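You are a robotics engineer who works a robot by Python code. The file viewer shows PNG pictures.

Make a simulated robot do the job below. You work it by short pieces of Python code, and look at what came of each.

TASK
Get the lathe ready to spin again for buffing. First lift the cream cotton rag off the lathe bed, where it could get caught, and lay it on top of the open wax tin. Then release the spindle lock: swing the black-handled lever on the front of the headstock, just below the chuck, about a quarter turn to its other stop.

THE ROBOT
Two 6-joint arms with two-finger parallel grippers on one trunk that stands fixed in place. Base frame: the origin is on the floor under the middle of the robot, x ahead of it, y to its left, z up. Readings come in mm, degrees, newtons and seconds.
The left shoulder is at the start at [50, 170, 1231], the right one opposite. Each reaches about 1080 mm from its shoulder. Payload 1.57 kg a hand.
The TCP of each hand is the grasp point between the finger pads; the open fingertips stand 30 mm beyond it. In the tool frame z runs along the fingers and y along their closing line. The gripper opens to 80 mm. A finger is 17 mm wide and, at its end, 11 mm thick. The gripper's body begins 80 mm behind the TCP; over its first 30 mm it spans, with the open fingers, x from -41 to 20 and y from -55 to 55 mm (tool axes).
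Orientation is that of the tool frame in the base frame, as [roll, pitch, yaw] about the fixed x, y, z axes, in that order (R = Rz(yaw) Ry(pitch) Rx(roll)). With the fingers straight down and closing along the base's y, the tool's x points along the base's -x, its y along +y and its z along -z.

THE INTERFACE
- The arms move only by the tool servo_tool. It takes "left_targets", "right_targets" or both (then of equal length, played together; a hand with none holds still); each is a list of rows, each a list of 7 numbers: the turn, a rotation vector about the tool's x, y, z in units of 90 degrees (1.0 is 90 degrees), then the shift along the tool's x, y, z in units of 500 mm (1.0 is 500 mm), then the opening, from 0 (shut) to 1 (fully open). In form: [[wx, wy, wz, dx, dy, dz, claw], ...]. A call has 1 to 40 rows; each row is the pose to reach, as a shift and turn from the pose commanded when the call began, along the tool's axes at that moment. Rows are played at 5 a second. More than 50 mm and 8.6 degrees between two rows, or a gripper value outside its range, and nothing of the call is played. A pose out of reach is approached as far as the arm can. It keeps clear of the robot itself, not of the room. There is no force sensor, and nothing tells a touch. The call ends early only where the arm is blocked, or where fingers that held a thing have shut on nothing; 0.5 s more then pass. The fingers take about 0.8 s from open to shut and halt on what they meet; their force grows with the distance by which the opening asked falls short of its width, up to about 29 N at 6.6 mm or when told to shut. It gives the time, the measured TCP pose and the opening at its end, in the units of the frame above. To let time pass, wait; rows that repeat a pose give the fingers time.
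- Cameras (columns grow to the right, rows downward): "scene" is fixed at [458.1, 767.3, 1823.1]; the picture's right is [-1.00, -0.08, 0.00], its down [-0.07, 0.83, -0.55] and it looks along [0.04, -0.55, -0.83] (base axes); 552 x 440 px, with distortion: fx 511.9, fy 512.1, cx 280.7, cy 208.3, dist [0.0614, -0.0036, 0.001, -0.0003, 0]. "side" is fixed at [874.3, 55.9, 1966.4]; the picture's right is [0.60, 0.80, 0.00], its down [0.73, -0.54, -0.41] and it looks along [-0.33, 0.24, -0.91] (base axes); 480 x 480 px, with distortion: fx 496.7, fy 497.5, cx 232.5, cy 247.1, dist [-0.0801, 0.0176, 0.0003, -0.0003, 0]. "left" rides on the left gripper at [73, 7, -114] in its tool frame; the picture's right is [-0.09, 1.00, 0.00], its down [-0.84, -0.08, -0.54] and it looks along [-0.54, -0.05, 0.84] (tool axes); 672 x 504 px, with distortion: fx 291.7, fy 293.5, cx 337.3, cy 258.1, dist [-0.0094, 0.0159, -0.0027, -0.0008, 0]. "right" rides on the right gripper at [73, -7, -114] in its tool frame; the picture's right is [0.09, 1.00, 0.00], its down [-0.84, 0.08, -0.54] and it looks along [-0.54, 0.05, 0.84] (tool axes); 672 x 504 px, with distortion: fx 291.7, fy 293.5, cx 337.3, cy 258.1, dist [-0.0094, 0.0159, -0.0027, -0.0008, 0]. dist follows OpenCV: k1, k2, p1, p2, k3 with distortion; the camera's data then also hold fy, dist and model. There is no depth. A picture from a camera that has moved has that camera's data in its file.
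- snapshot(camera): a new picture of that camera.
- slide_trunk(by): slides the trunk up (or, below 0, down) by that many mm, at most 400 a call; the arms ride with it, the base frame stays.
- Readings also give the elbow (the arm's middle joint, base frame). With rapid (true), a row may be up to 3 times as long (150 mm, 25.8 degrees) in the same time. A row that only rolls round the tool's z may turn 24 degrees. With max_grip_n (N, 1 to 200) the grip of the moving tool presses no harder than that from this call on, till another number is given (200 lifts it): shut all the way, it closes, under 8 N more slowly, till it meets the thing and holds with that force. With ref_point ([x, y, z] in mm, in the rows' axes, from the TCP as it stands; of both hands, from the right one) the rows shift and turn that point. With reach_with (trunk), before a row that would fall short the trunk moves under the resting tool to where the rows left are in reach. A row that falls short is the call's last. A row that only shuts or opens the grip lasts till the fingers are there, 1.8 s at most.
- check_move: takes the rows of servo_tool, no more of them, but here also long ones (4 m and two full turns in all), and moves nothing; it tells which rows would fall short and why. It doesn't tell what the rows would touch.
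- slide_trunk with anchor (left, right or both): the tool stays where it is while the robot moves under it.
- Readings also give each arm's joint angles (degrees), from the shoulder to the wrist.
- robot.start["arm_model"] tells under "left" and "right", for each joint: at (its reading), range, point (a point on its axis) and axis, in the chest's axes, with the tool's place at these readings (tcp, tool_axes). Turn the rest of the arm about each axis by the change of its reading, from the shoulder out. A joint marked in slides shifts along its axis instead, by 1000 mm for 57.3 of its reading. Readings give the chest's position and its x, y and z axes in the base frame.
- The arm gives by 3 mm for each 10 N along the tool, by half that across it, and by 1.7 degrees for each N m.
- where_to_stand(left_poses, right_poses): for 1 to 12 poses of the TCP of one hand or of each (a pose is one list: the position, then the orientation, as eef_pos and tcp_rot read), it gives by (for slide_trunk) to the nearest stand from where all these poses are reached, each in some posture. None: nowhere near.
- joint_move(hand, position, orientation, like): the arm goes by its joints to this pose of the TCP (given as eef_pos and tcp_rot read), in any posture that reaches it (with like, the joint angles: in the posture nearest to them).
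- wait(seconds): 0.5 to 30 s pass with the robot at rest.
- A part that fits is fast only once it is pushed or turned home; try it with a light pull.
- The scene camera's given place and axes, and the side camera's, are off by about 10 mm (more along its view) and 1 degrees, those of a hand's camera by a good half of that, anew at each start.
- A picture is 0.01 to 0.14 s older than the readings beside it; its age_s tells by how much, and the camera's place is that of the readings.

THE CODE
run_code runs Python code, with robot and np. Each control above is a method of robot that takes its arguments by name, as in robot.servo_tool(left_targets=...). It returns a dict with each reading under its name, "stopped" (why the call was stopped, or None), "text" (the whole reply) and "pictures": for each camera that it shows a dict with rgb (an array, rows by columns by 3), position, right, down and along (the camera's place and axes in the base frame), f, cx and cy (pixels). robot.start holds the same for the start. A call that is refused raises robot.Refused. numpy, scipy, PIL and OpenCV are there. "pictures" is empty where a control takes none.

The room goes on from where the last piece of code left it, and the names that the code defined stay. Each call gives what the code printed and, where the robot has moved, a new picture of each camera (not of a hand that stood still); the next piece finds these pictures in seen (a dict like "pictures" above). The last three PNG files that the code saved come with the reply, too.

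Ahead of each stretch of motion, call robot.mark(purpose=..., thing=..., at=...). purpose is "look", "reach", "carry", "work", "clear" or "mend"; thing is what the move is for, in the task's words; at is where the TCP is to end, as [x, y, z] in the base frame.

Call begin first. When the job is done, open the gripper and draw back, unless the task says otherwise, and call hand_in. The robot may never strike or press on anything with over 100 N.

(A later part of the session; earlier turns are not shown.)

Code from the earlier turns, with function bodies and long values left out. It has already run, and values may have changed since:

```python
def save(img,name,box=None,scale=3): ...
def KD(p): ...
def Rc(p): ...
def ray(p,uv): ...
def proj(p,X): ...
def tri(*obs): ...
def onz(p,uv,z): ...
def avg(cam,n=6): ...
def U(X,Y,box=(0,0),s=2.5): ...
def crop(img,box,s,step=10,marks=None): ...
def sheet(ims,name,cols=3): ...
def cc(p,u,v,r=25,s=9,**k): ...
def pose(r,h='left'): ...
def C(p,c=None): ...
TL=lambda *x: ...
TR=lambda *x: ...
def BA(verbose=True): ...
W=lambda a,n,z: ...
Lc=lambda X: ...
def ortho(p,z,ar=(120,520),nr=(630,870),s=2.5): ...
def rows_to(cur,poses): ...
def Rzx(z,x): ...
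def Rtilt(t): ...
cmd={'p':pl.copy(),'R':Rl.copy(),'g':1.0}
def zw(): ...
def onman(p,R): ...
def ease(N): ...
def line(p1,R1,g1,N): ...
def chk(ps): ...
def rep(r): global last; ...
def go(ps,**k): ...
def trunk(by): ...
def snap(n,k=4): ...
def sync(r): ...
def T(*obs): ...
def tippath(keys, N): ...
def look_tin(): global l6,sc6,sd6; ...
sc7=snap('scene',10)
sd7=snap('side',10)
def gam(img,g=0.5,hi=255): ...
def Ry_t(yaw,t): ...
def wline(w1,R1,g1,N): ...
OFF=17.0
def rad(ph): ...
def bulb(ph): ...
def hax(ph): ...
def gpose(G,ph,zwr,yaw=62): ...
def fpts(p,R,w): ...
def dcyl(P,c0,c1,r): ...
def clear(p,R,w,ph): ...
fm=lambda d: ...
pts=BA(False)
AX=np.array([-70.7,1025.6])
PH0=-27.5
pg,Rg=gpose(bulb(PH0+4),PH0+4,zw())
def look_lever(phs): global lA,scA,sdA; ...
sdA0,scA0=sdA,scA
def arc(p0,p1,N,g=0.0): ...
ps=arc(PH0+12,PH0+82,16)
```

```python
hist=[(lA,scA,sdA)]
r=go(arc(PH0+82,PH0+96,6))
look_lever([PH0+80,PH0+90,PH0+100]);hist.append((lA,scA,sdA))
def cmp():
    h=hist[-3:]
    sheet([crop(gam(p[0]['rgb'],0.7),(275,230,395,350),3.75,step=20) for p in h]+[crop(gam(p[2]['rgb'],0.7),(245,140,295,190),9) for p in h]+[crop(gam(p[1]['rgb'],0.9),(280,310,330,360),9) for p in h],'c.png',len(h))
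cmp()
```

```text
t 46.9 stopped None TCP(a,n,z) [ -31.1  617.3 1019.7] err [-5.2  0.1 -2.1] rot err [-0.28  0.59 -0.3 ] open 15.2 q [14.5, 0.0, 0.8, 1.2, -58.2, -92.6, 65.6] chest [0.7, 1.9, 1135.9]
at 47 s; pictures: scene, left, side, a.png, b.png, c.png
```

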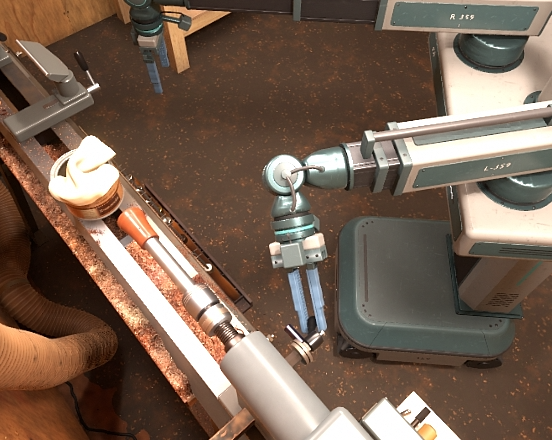

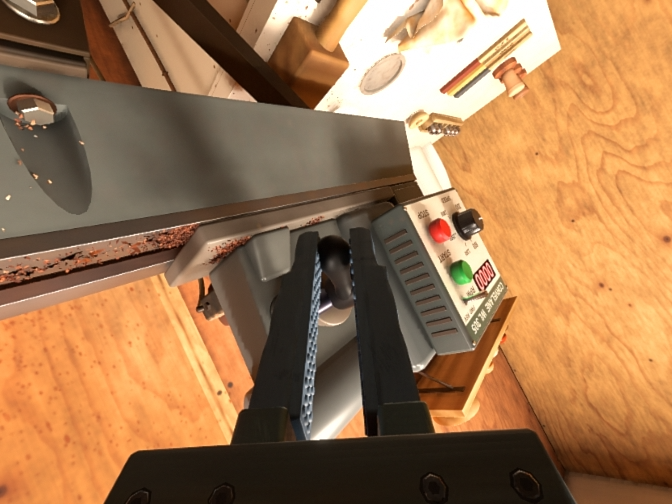

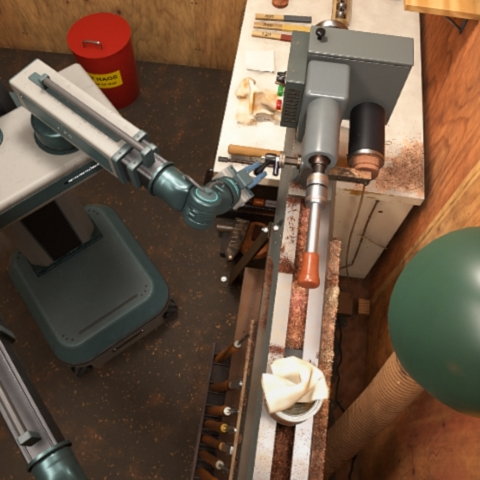

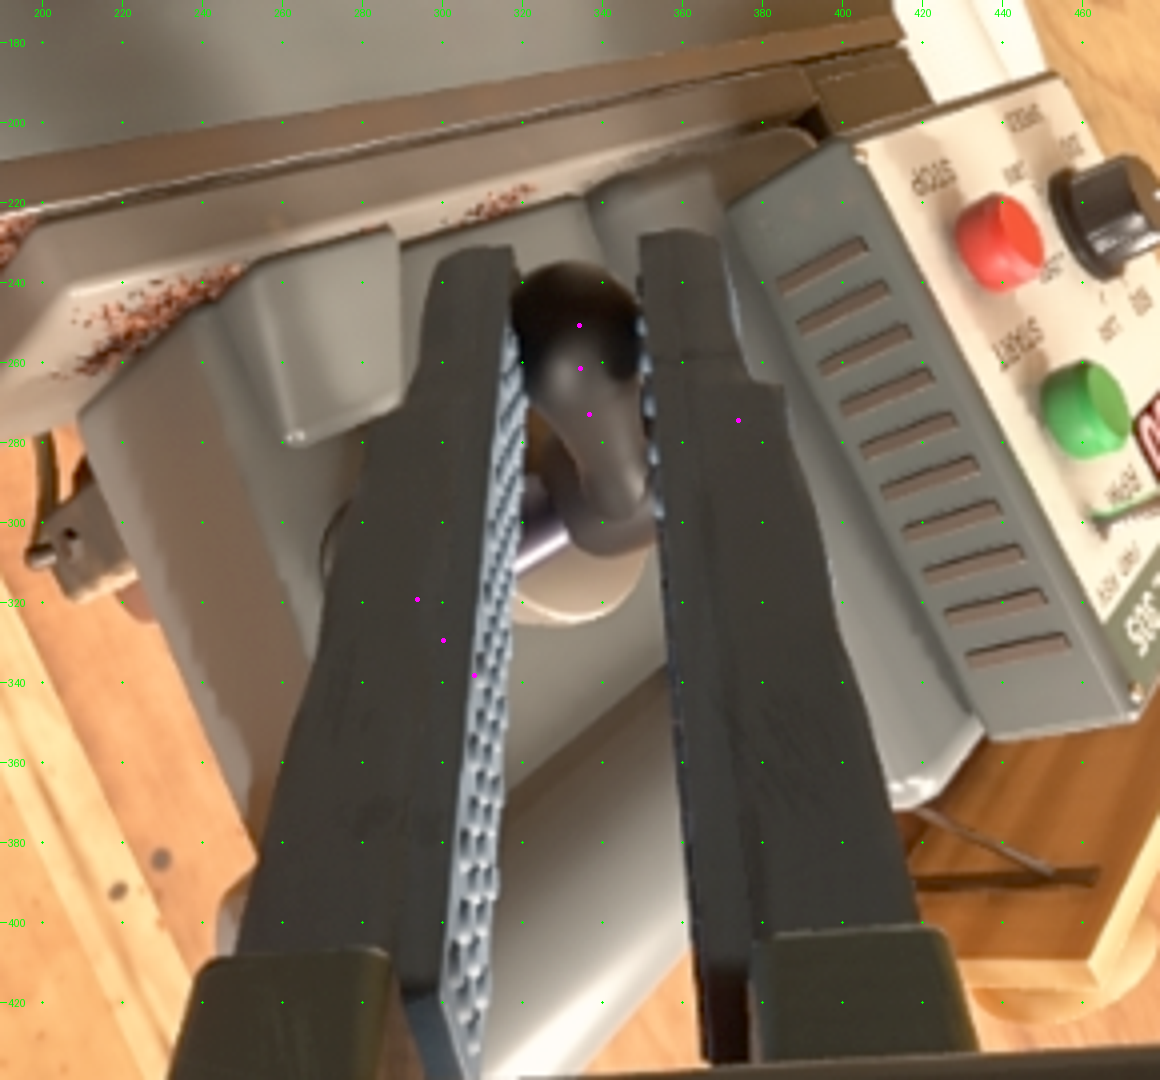

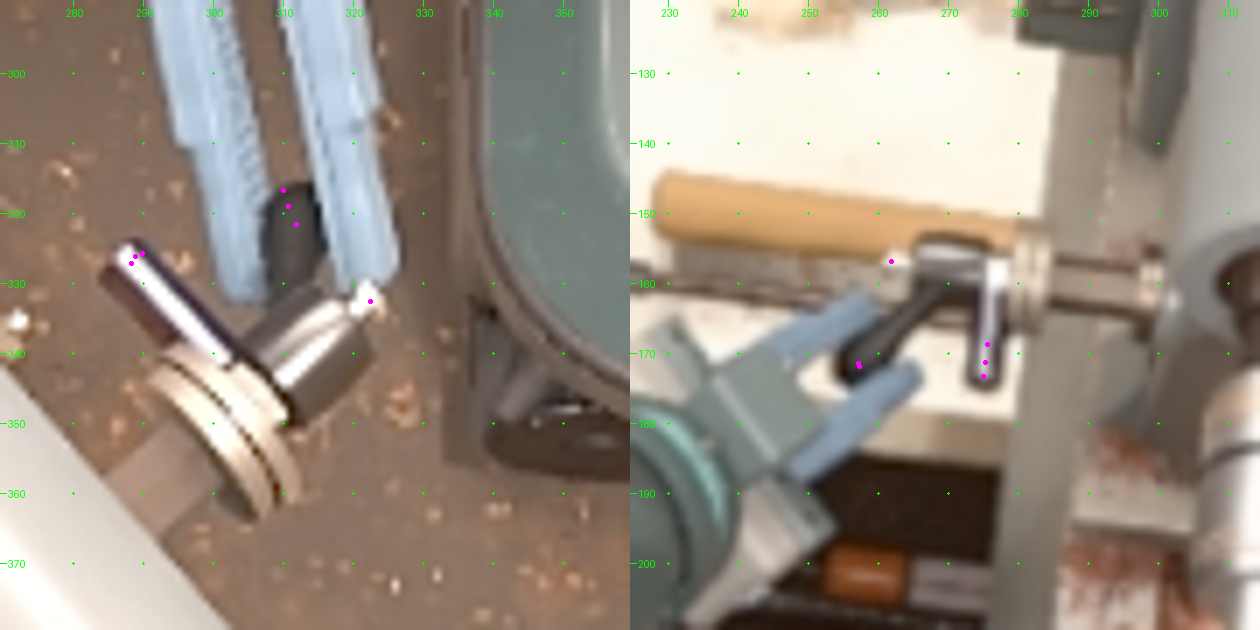

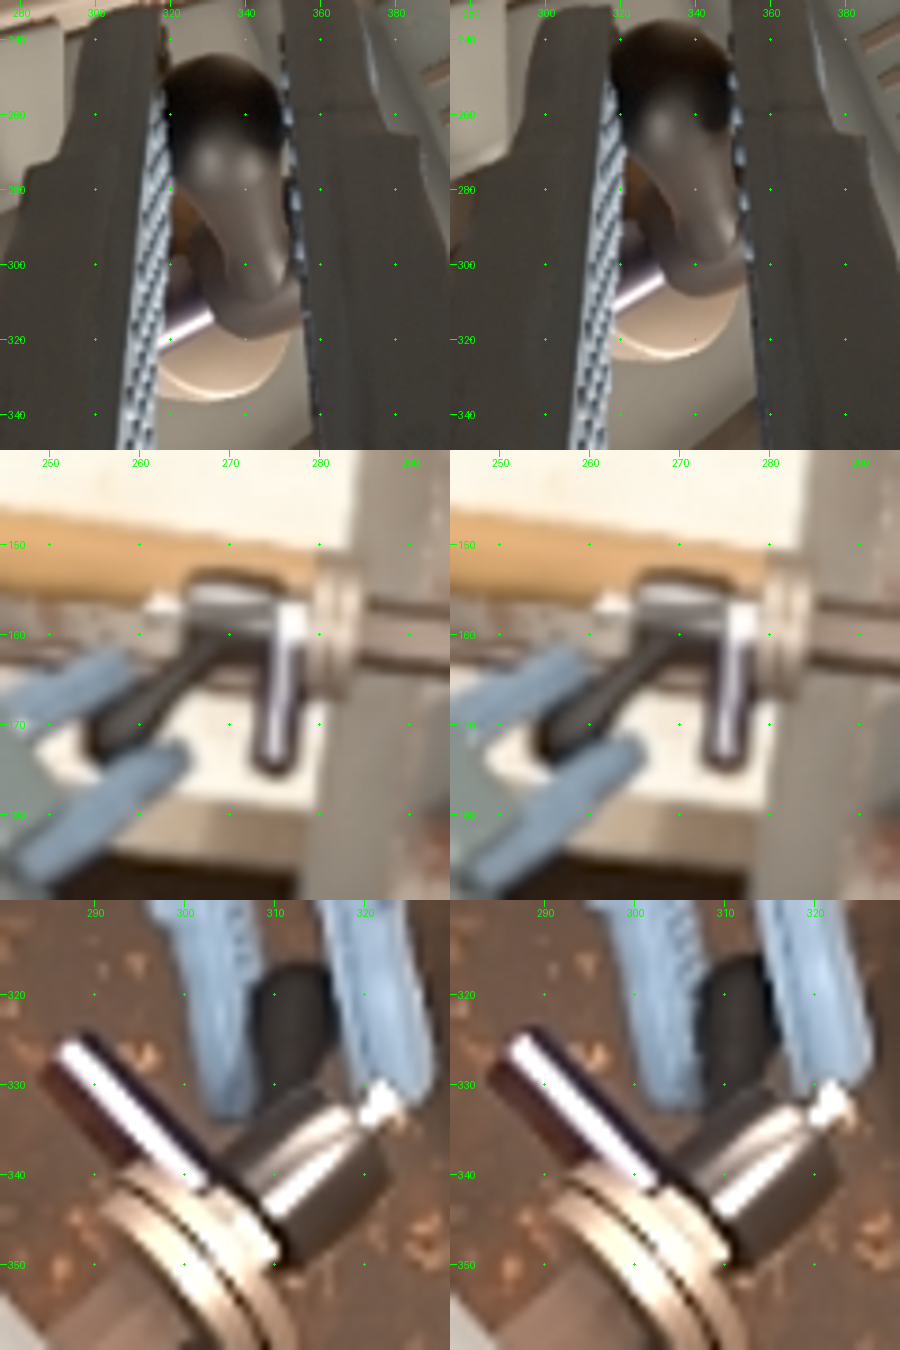

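```python
G=cmd['p']+OFF*cmd['R'][:,2];zt=cmd['R'][:,2]
G2=G-120*zt;G2[2]=G[2]+40
p2,R2=gpose(G2,PH0+96,zw())
R2=Rzx(R2[:,2],cmd['R'][:,0])
ps=[(cmd['p'],cmd['R'],0.55)]
out=line(p2,R2,0.55,10)
ps+=[(p,R,0.55+0.45*max(0,(i-3)/6)) for i,(p,R,g) in enumerate(out)]
for p,R,g in ps[::2]: print(fm(clear(p,R,80*g,PH0+82)),'bulb',(np.linalg.norm(fpts(p,R,80*g)-bulb(PH0+82),axis=1).min()-9).round())
if 'every row' in chk(ps):
    robot.mark(purpose='clear',thing='black-handled spindle lock lever',at=[float(x) for x in ps[-1][0]])
    r=go(ps)
    look_lever([PH0+80,PH0+90]);hist.append((lA,scA,sdA));cmp()
    P=[pts['screw']]+[bulb(PH0+x) for x in(0,80,90)]+[W(AX[0],664.3,AX[1])+40*rad(PH0+x+40.3) for x in(0,80,90)]
    crop(gam(lA['rgb'],0.7),(260,120,420,280),7,marks=proj(C(lA),P)).save('a.png')
    sheet([crop(sdA['rgb'],(230,330,370,460),5,step=1000),crop(scA['rgb'],(5,110,145,240),5,step=1000)],'b.png',2)
```

```text
screw 8.2 hub 16.7 disc 24.5 pin0 25.8 pin 18.9 rad 436.0 bulb 13.0
screw 16.7 hub 22.1 disc 32.6 pin0 36.9 pin 20.6 rad 437.0 bulb 13.0
screw 42.9 hub 43.9 disc 54.8 pin0 63.4 pin 35.1 rad 440.0 bulb 29.0
screw 76.2 hub 76.5 disc 84.8 pin0 96.1 pin 64.1 rad 447.0 bulb 61.0
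screw 104.9 hub 104.9 disc 111.2 pin0 123.6 pin 90.4 rad 455.0 bulb 89.0
screw 117.7 hub 117.9 disc 122.8 pin0 135.7 pin 102.2 rad 459.0 bulb 101.0
every row is in reach
t 50.1 stopped None TCP(a,n,z) [  66.   567.2 1058.4] err [ 0.1 -1.1 -0.5] rot err [ 0.14 -0.17 -0.2 ] open 80.0 q [-1.6, 0.0, 1.4, 1.8, -68.6, -107.1, 70.5] chest [1.3, 1.1, 1135.8]
at 50 s; pictures: scene, left, side, c.png, a.png, b.png
```

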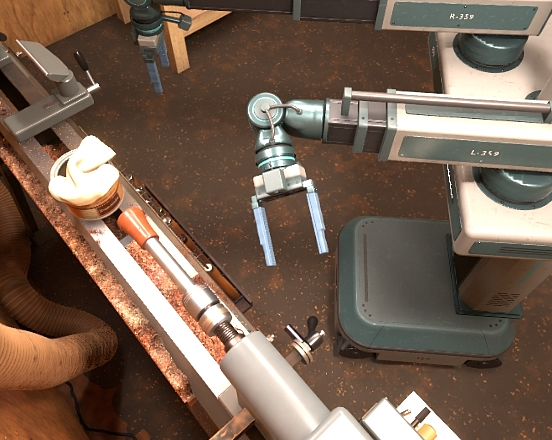

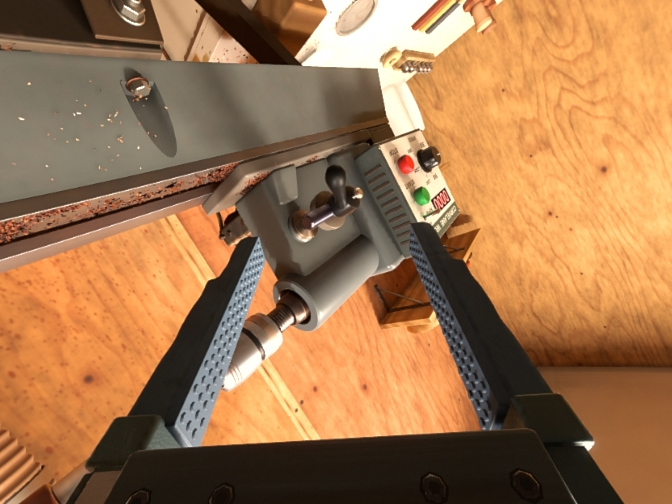

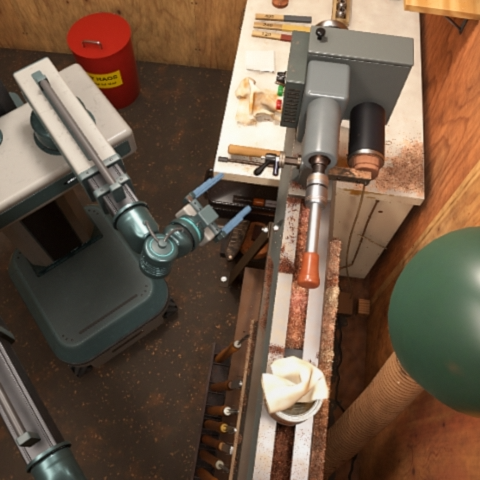

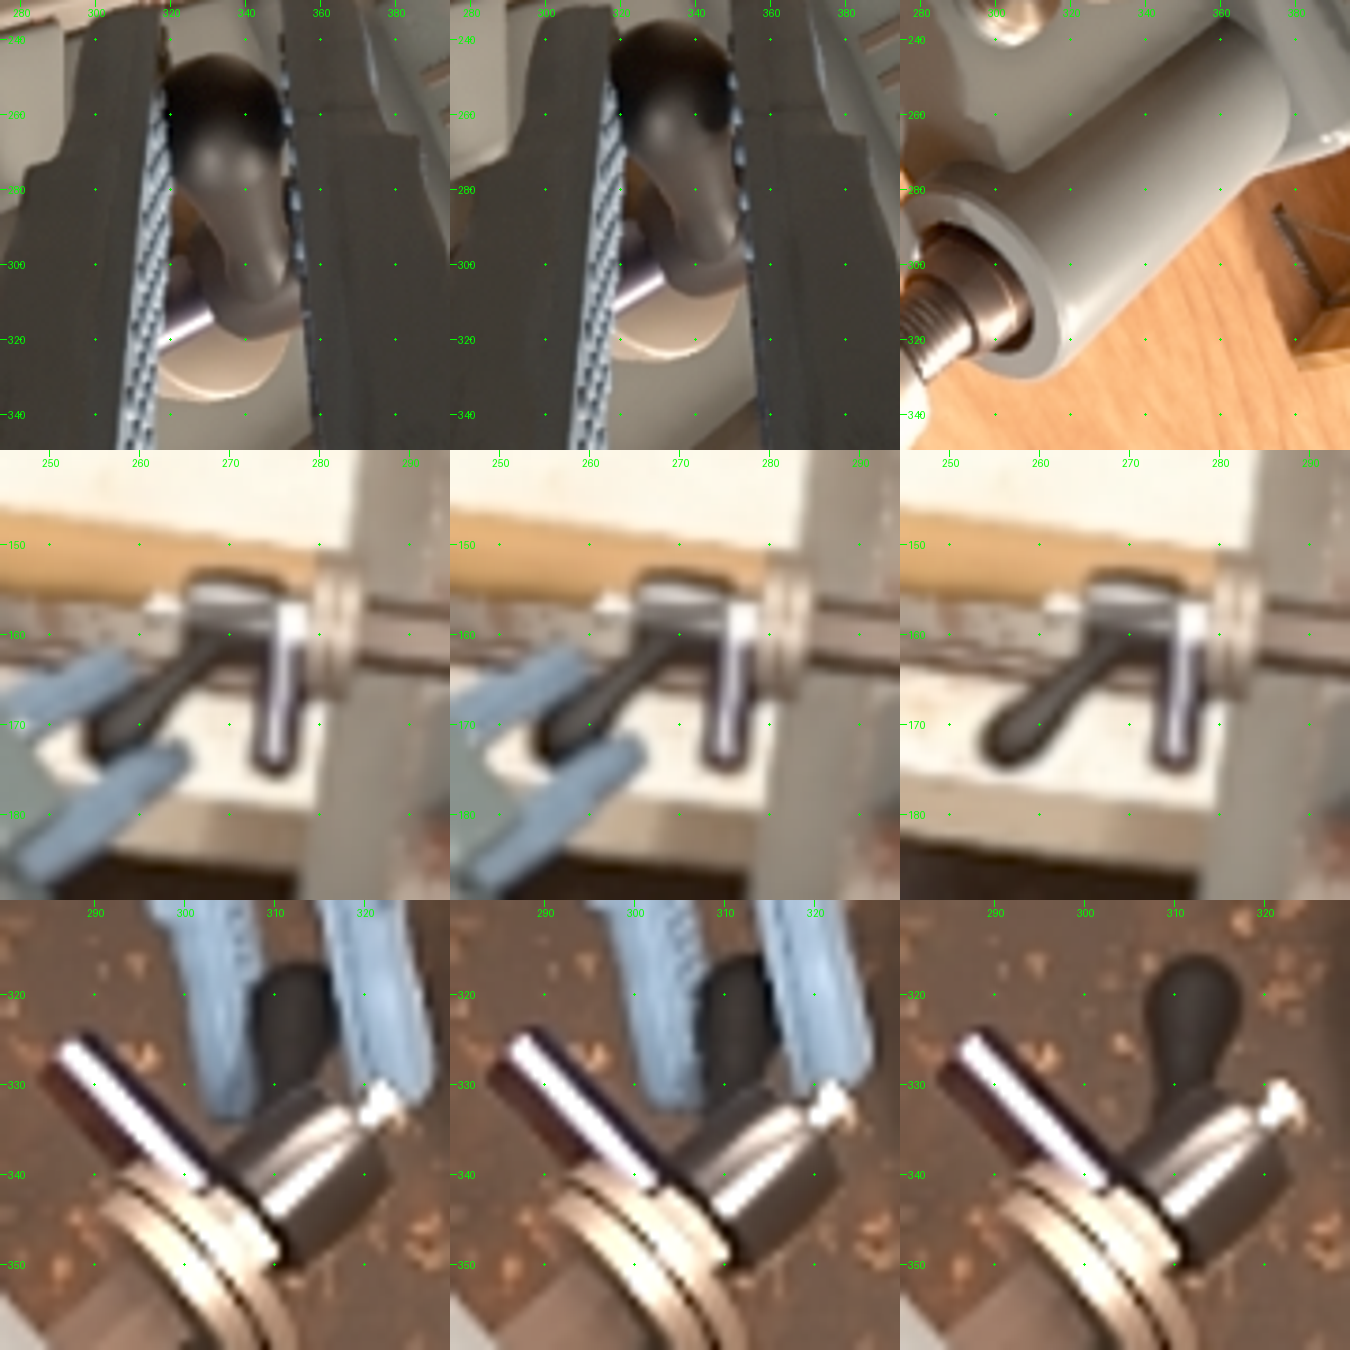

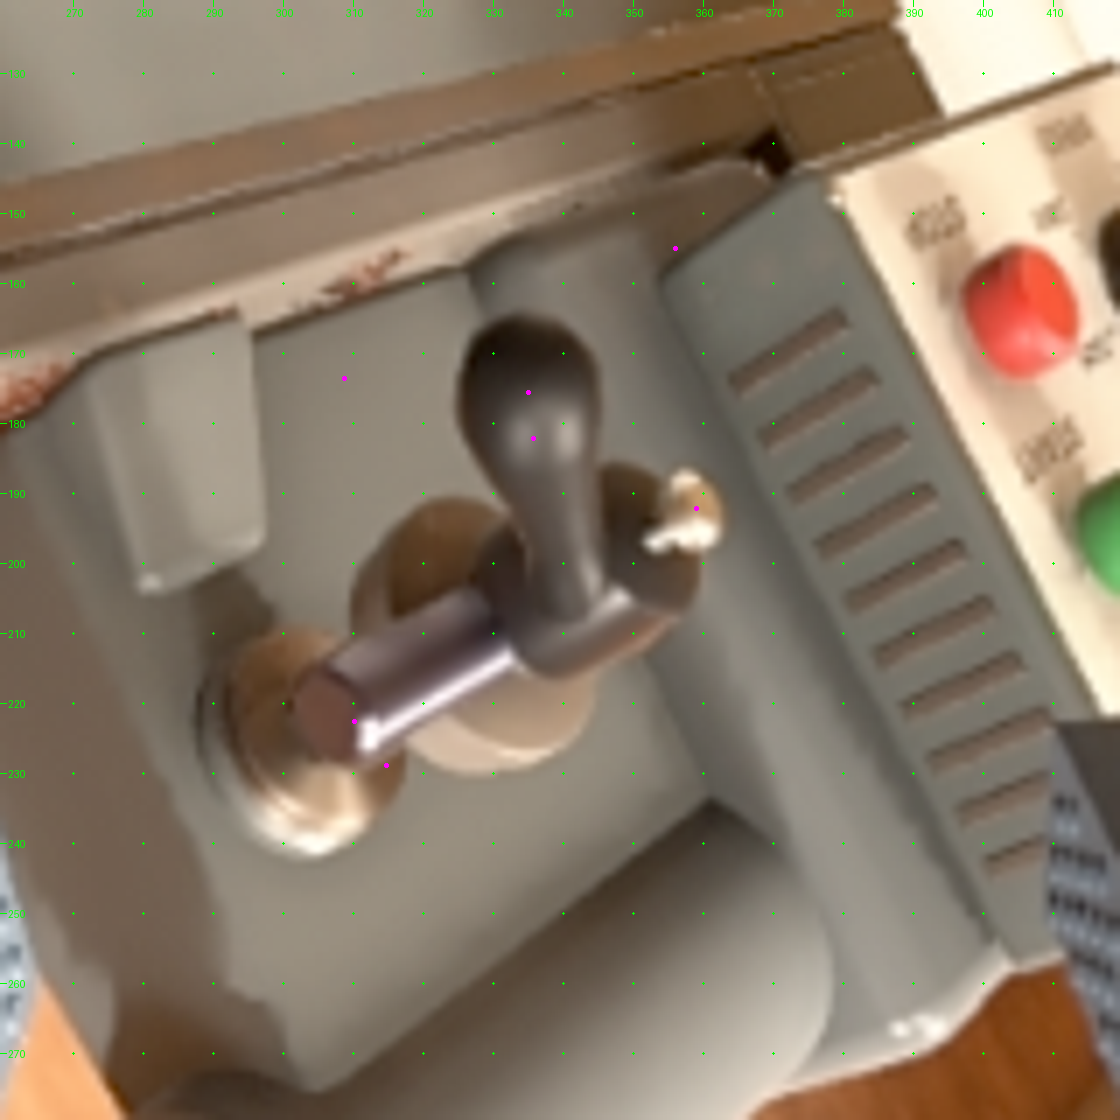

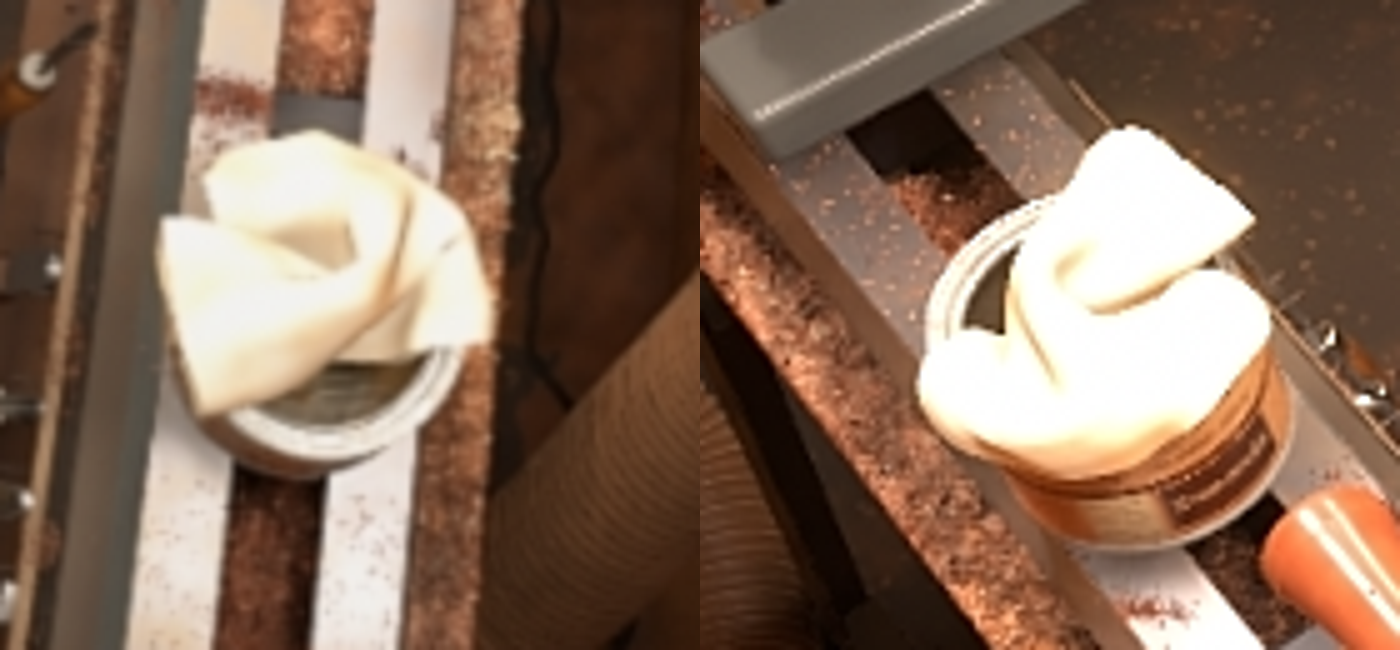

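Request:
hand_in()

```text
Handed in.
```

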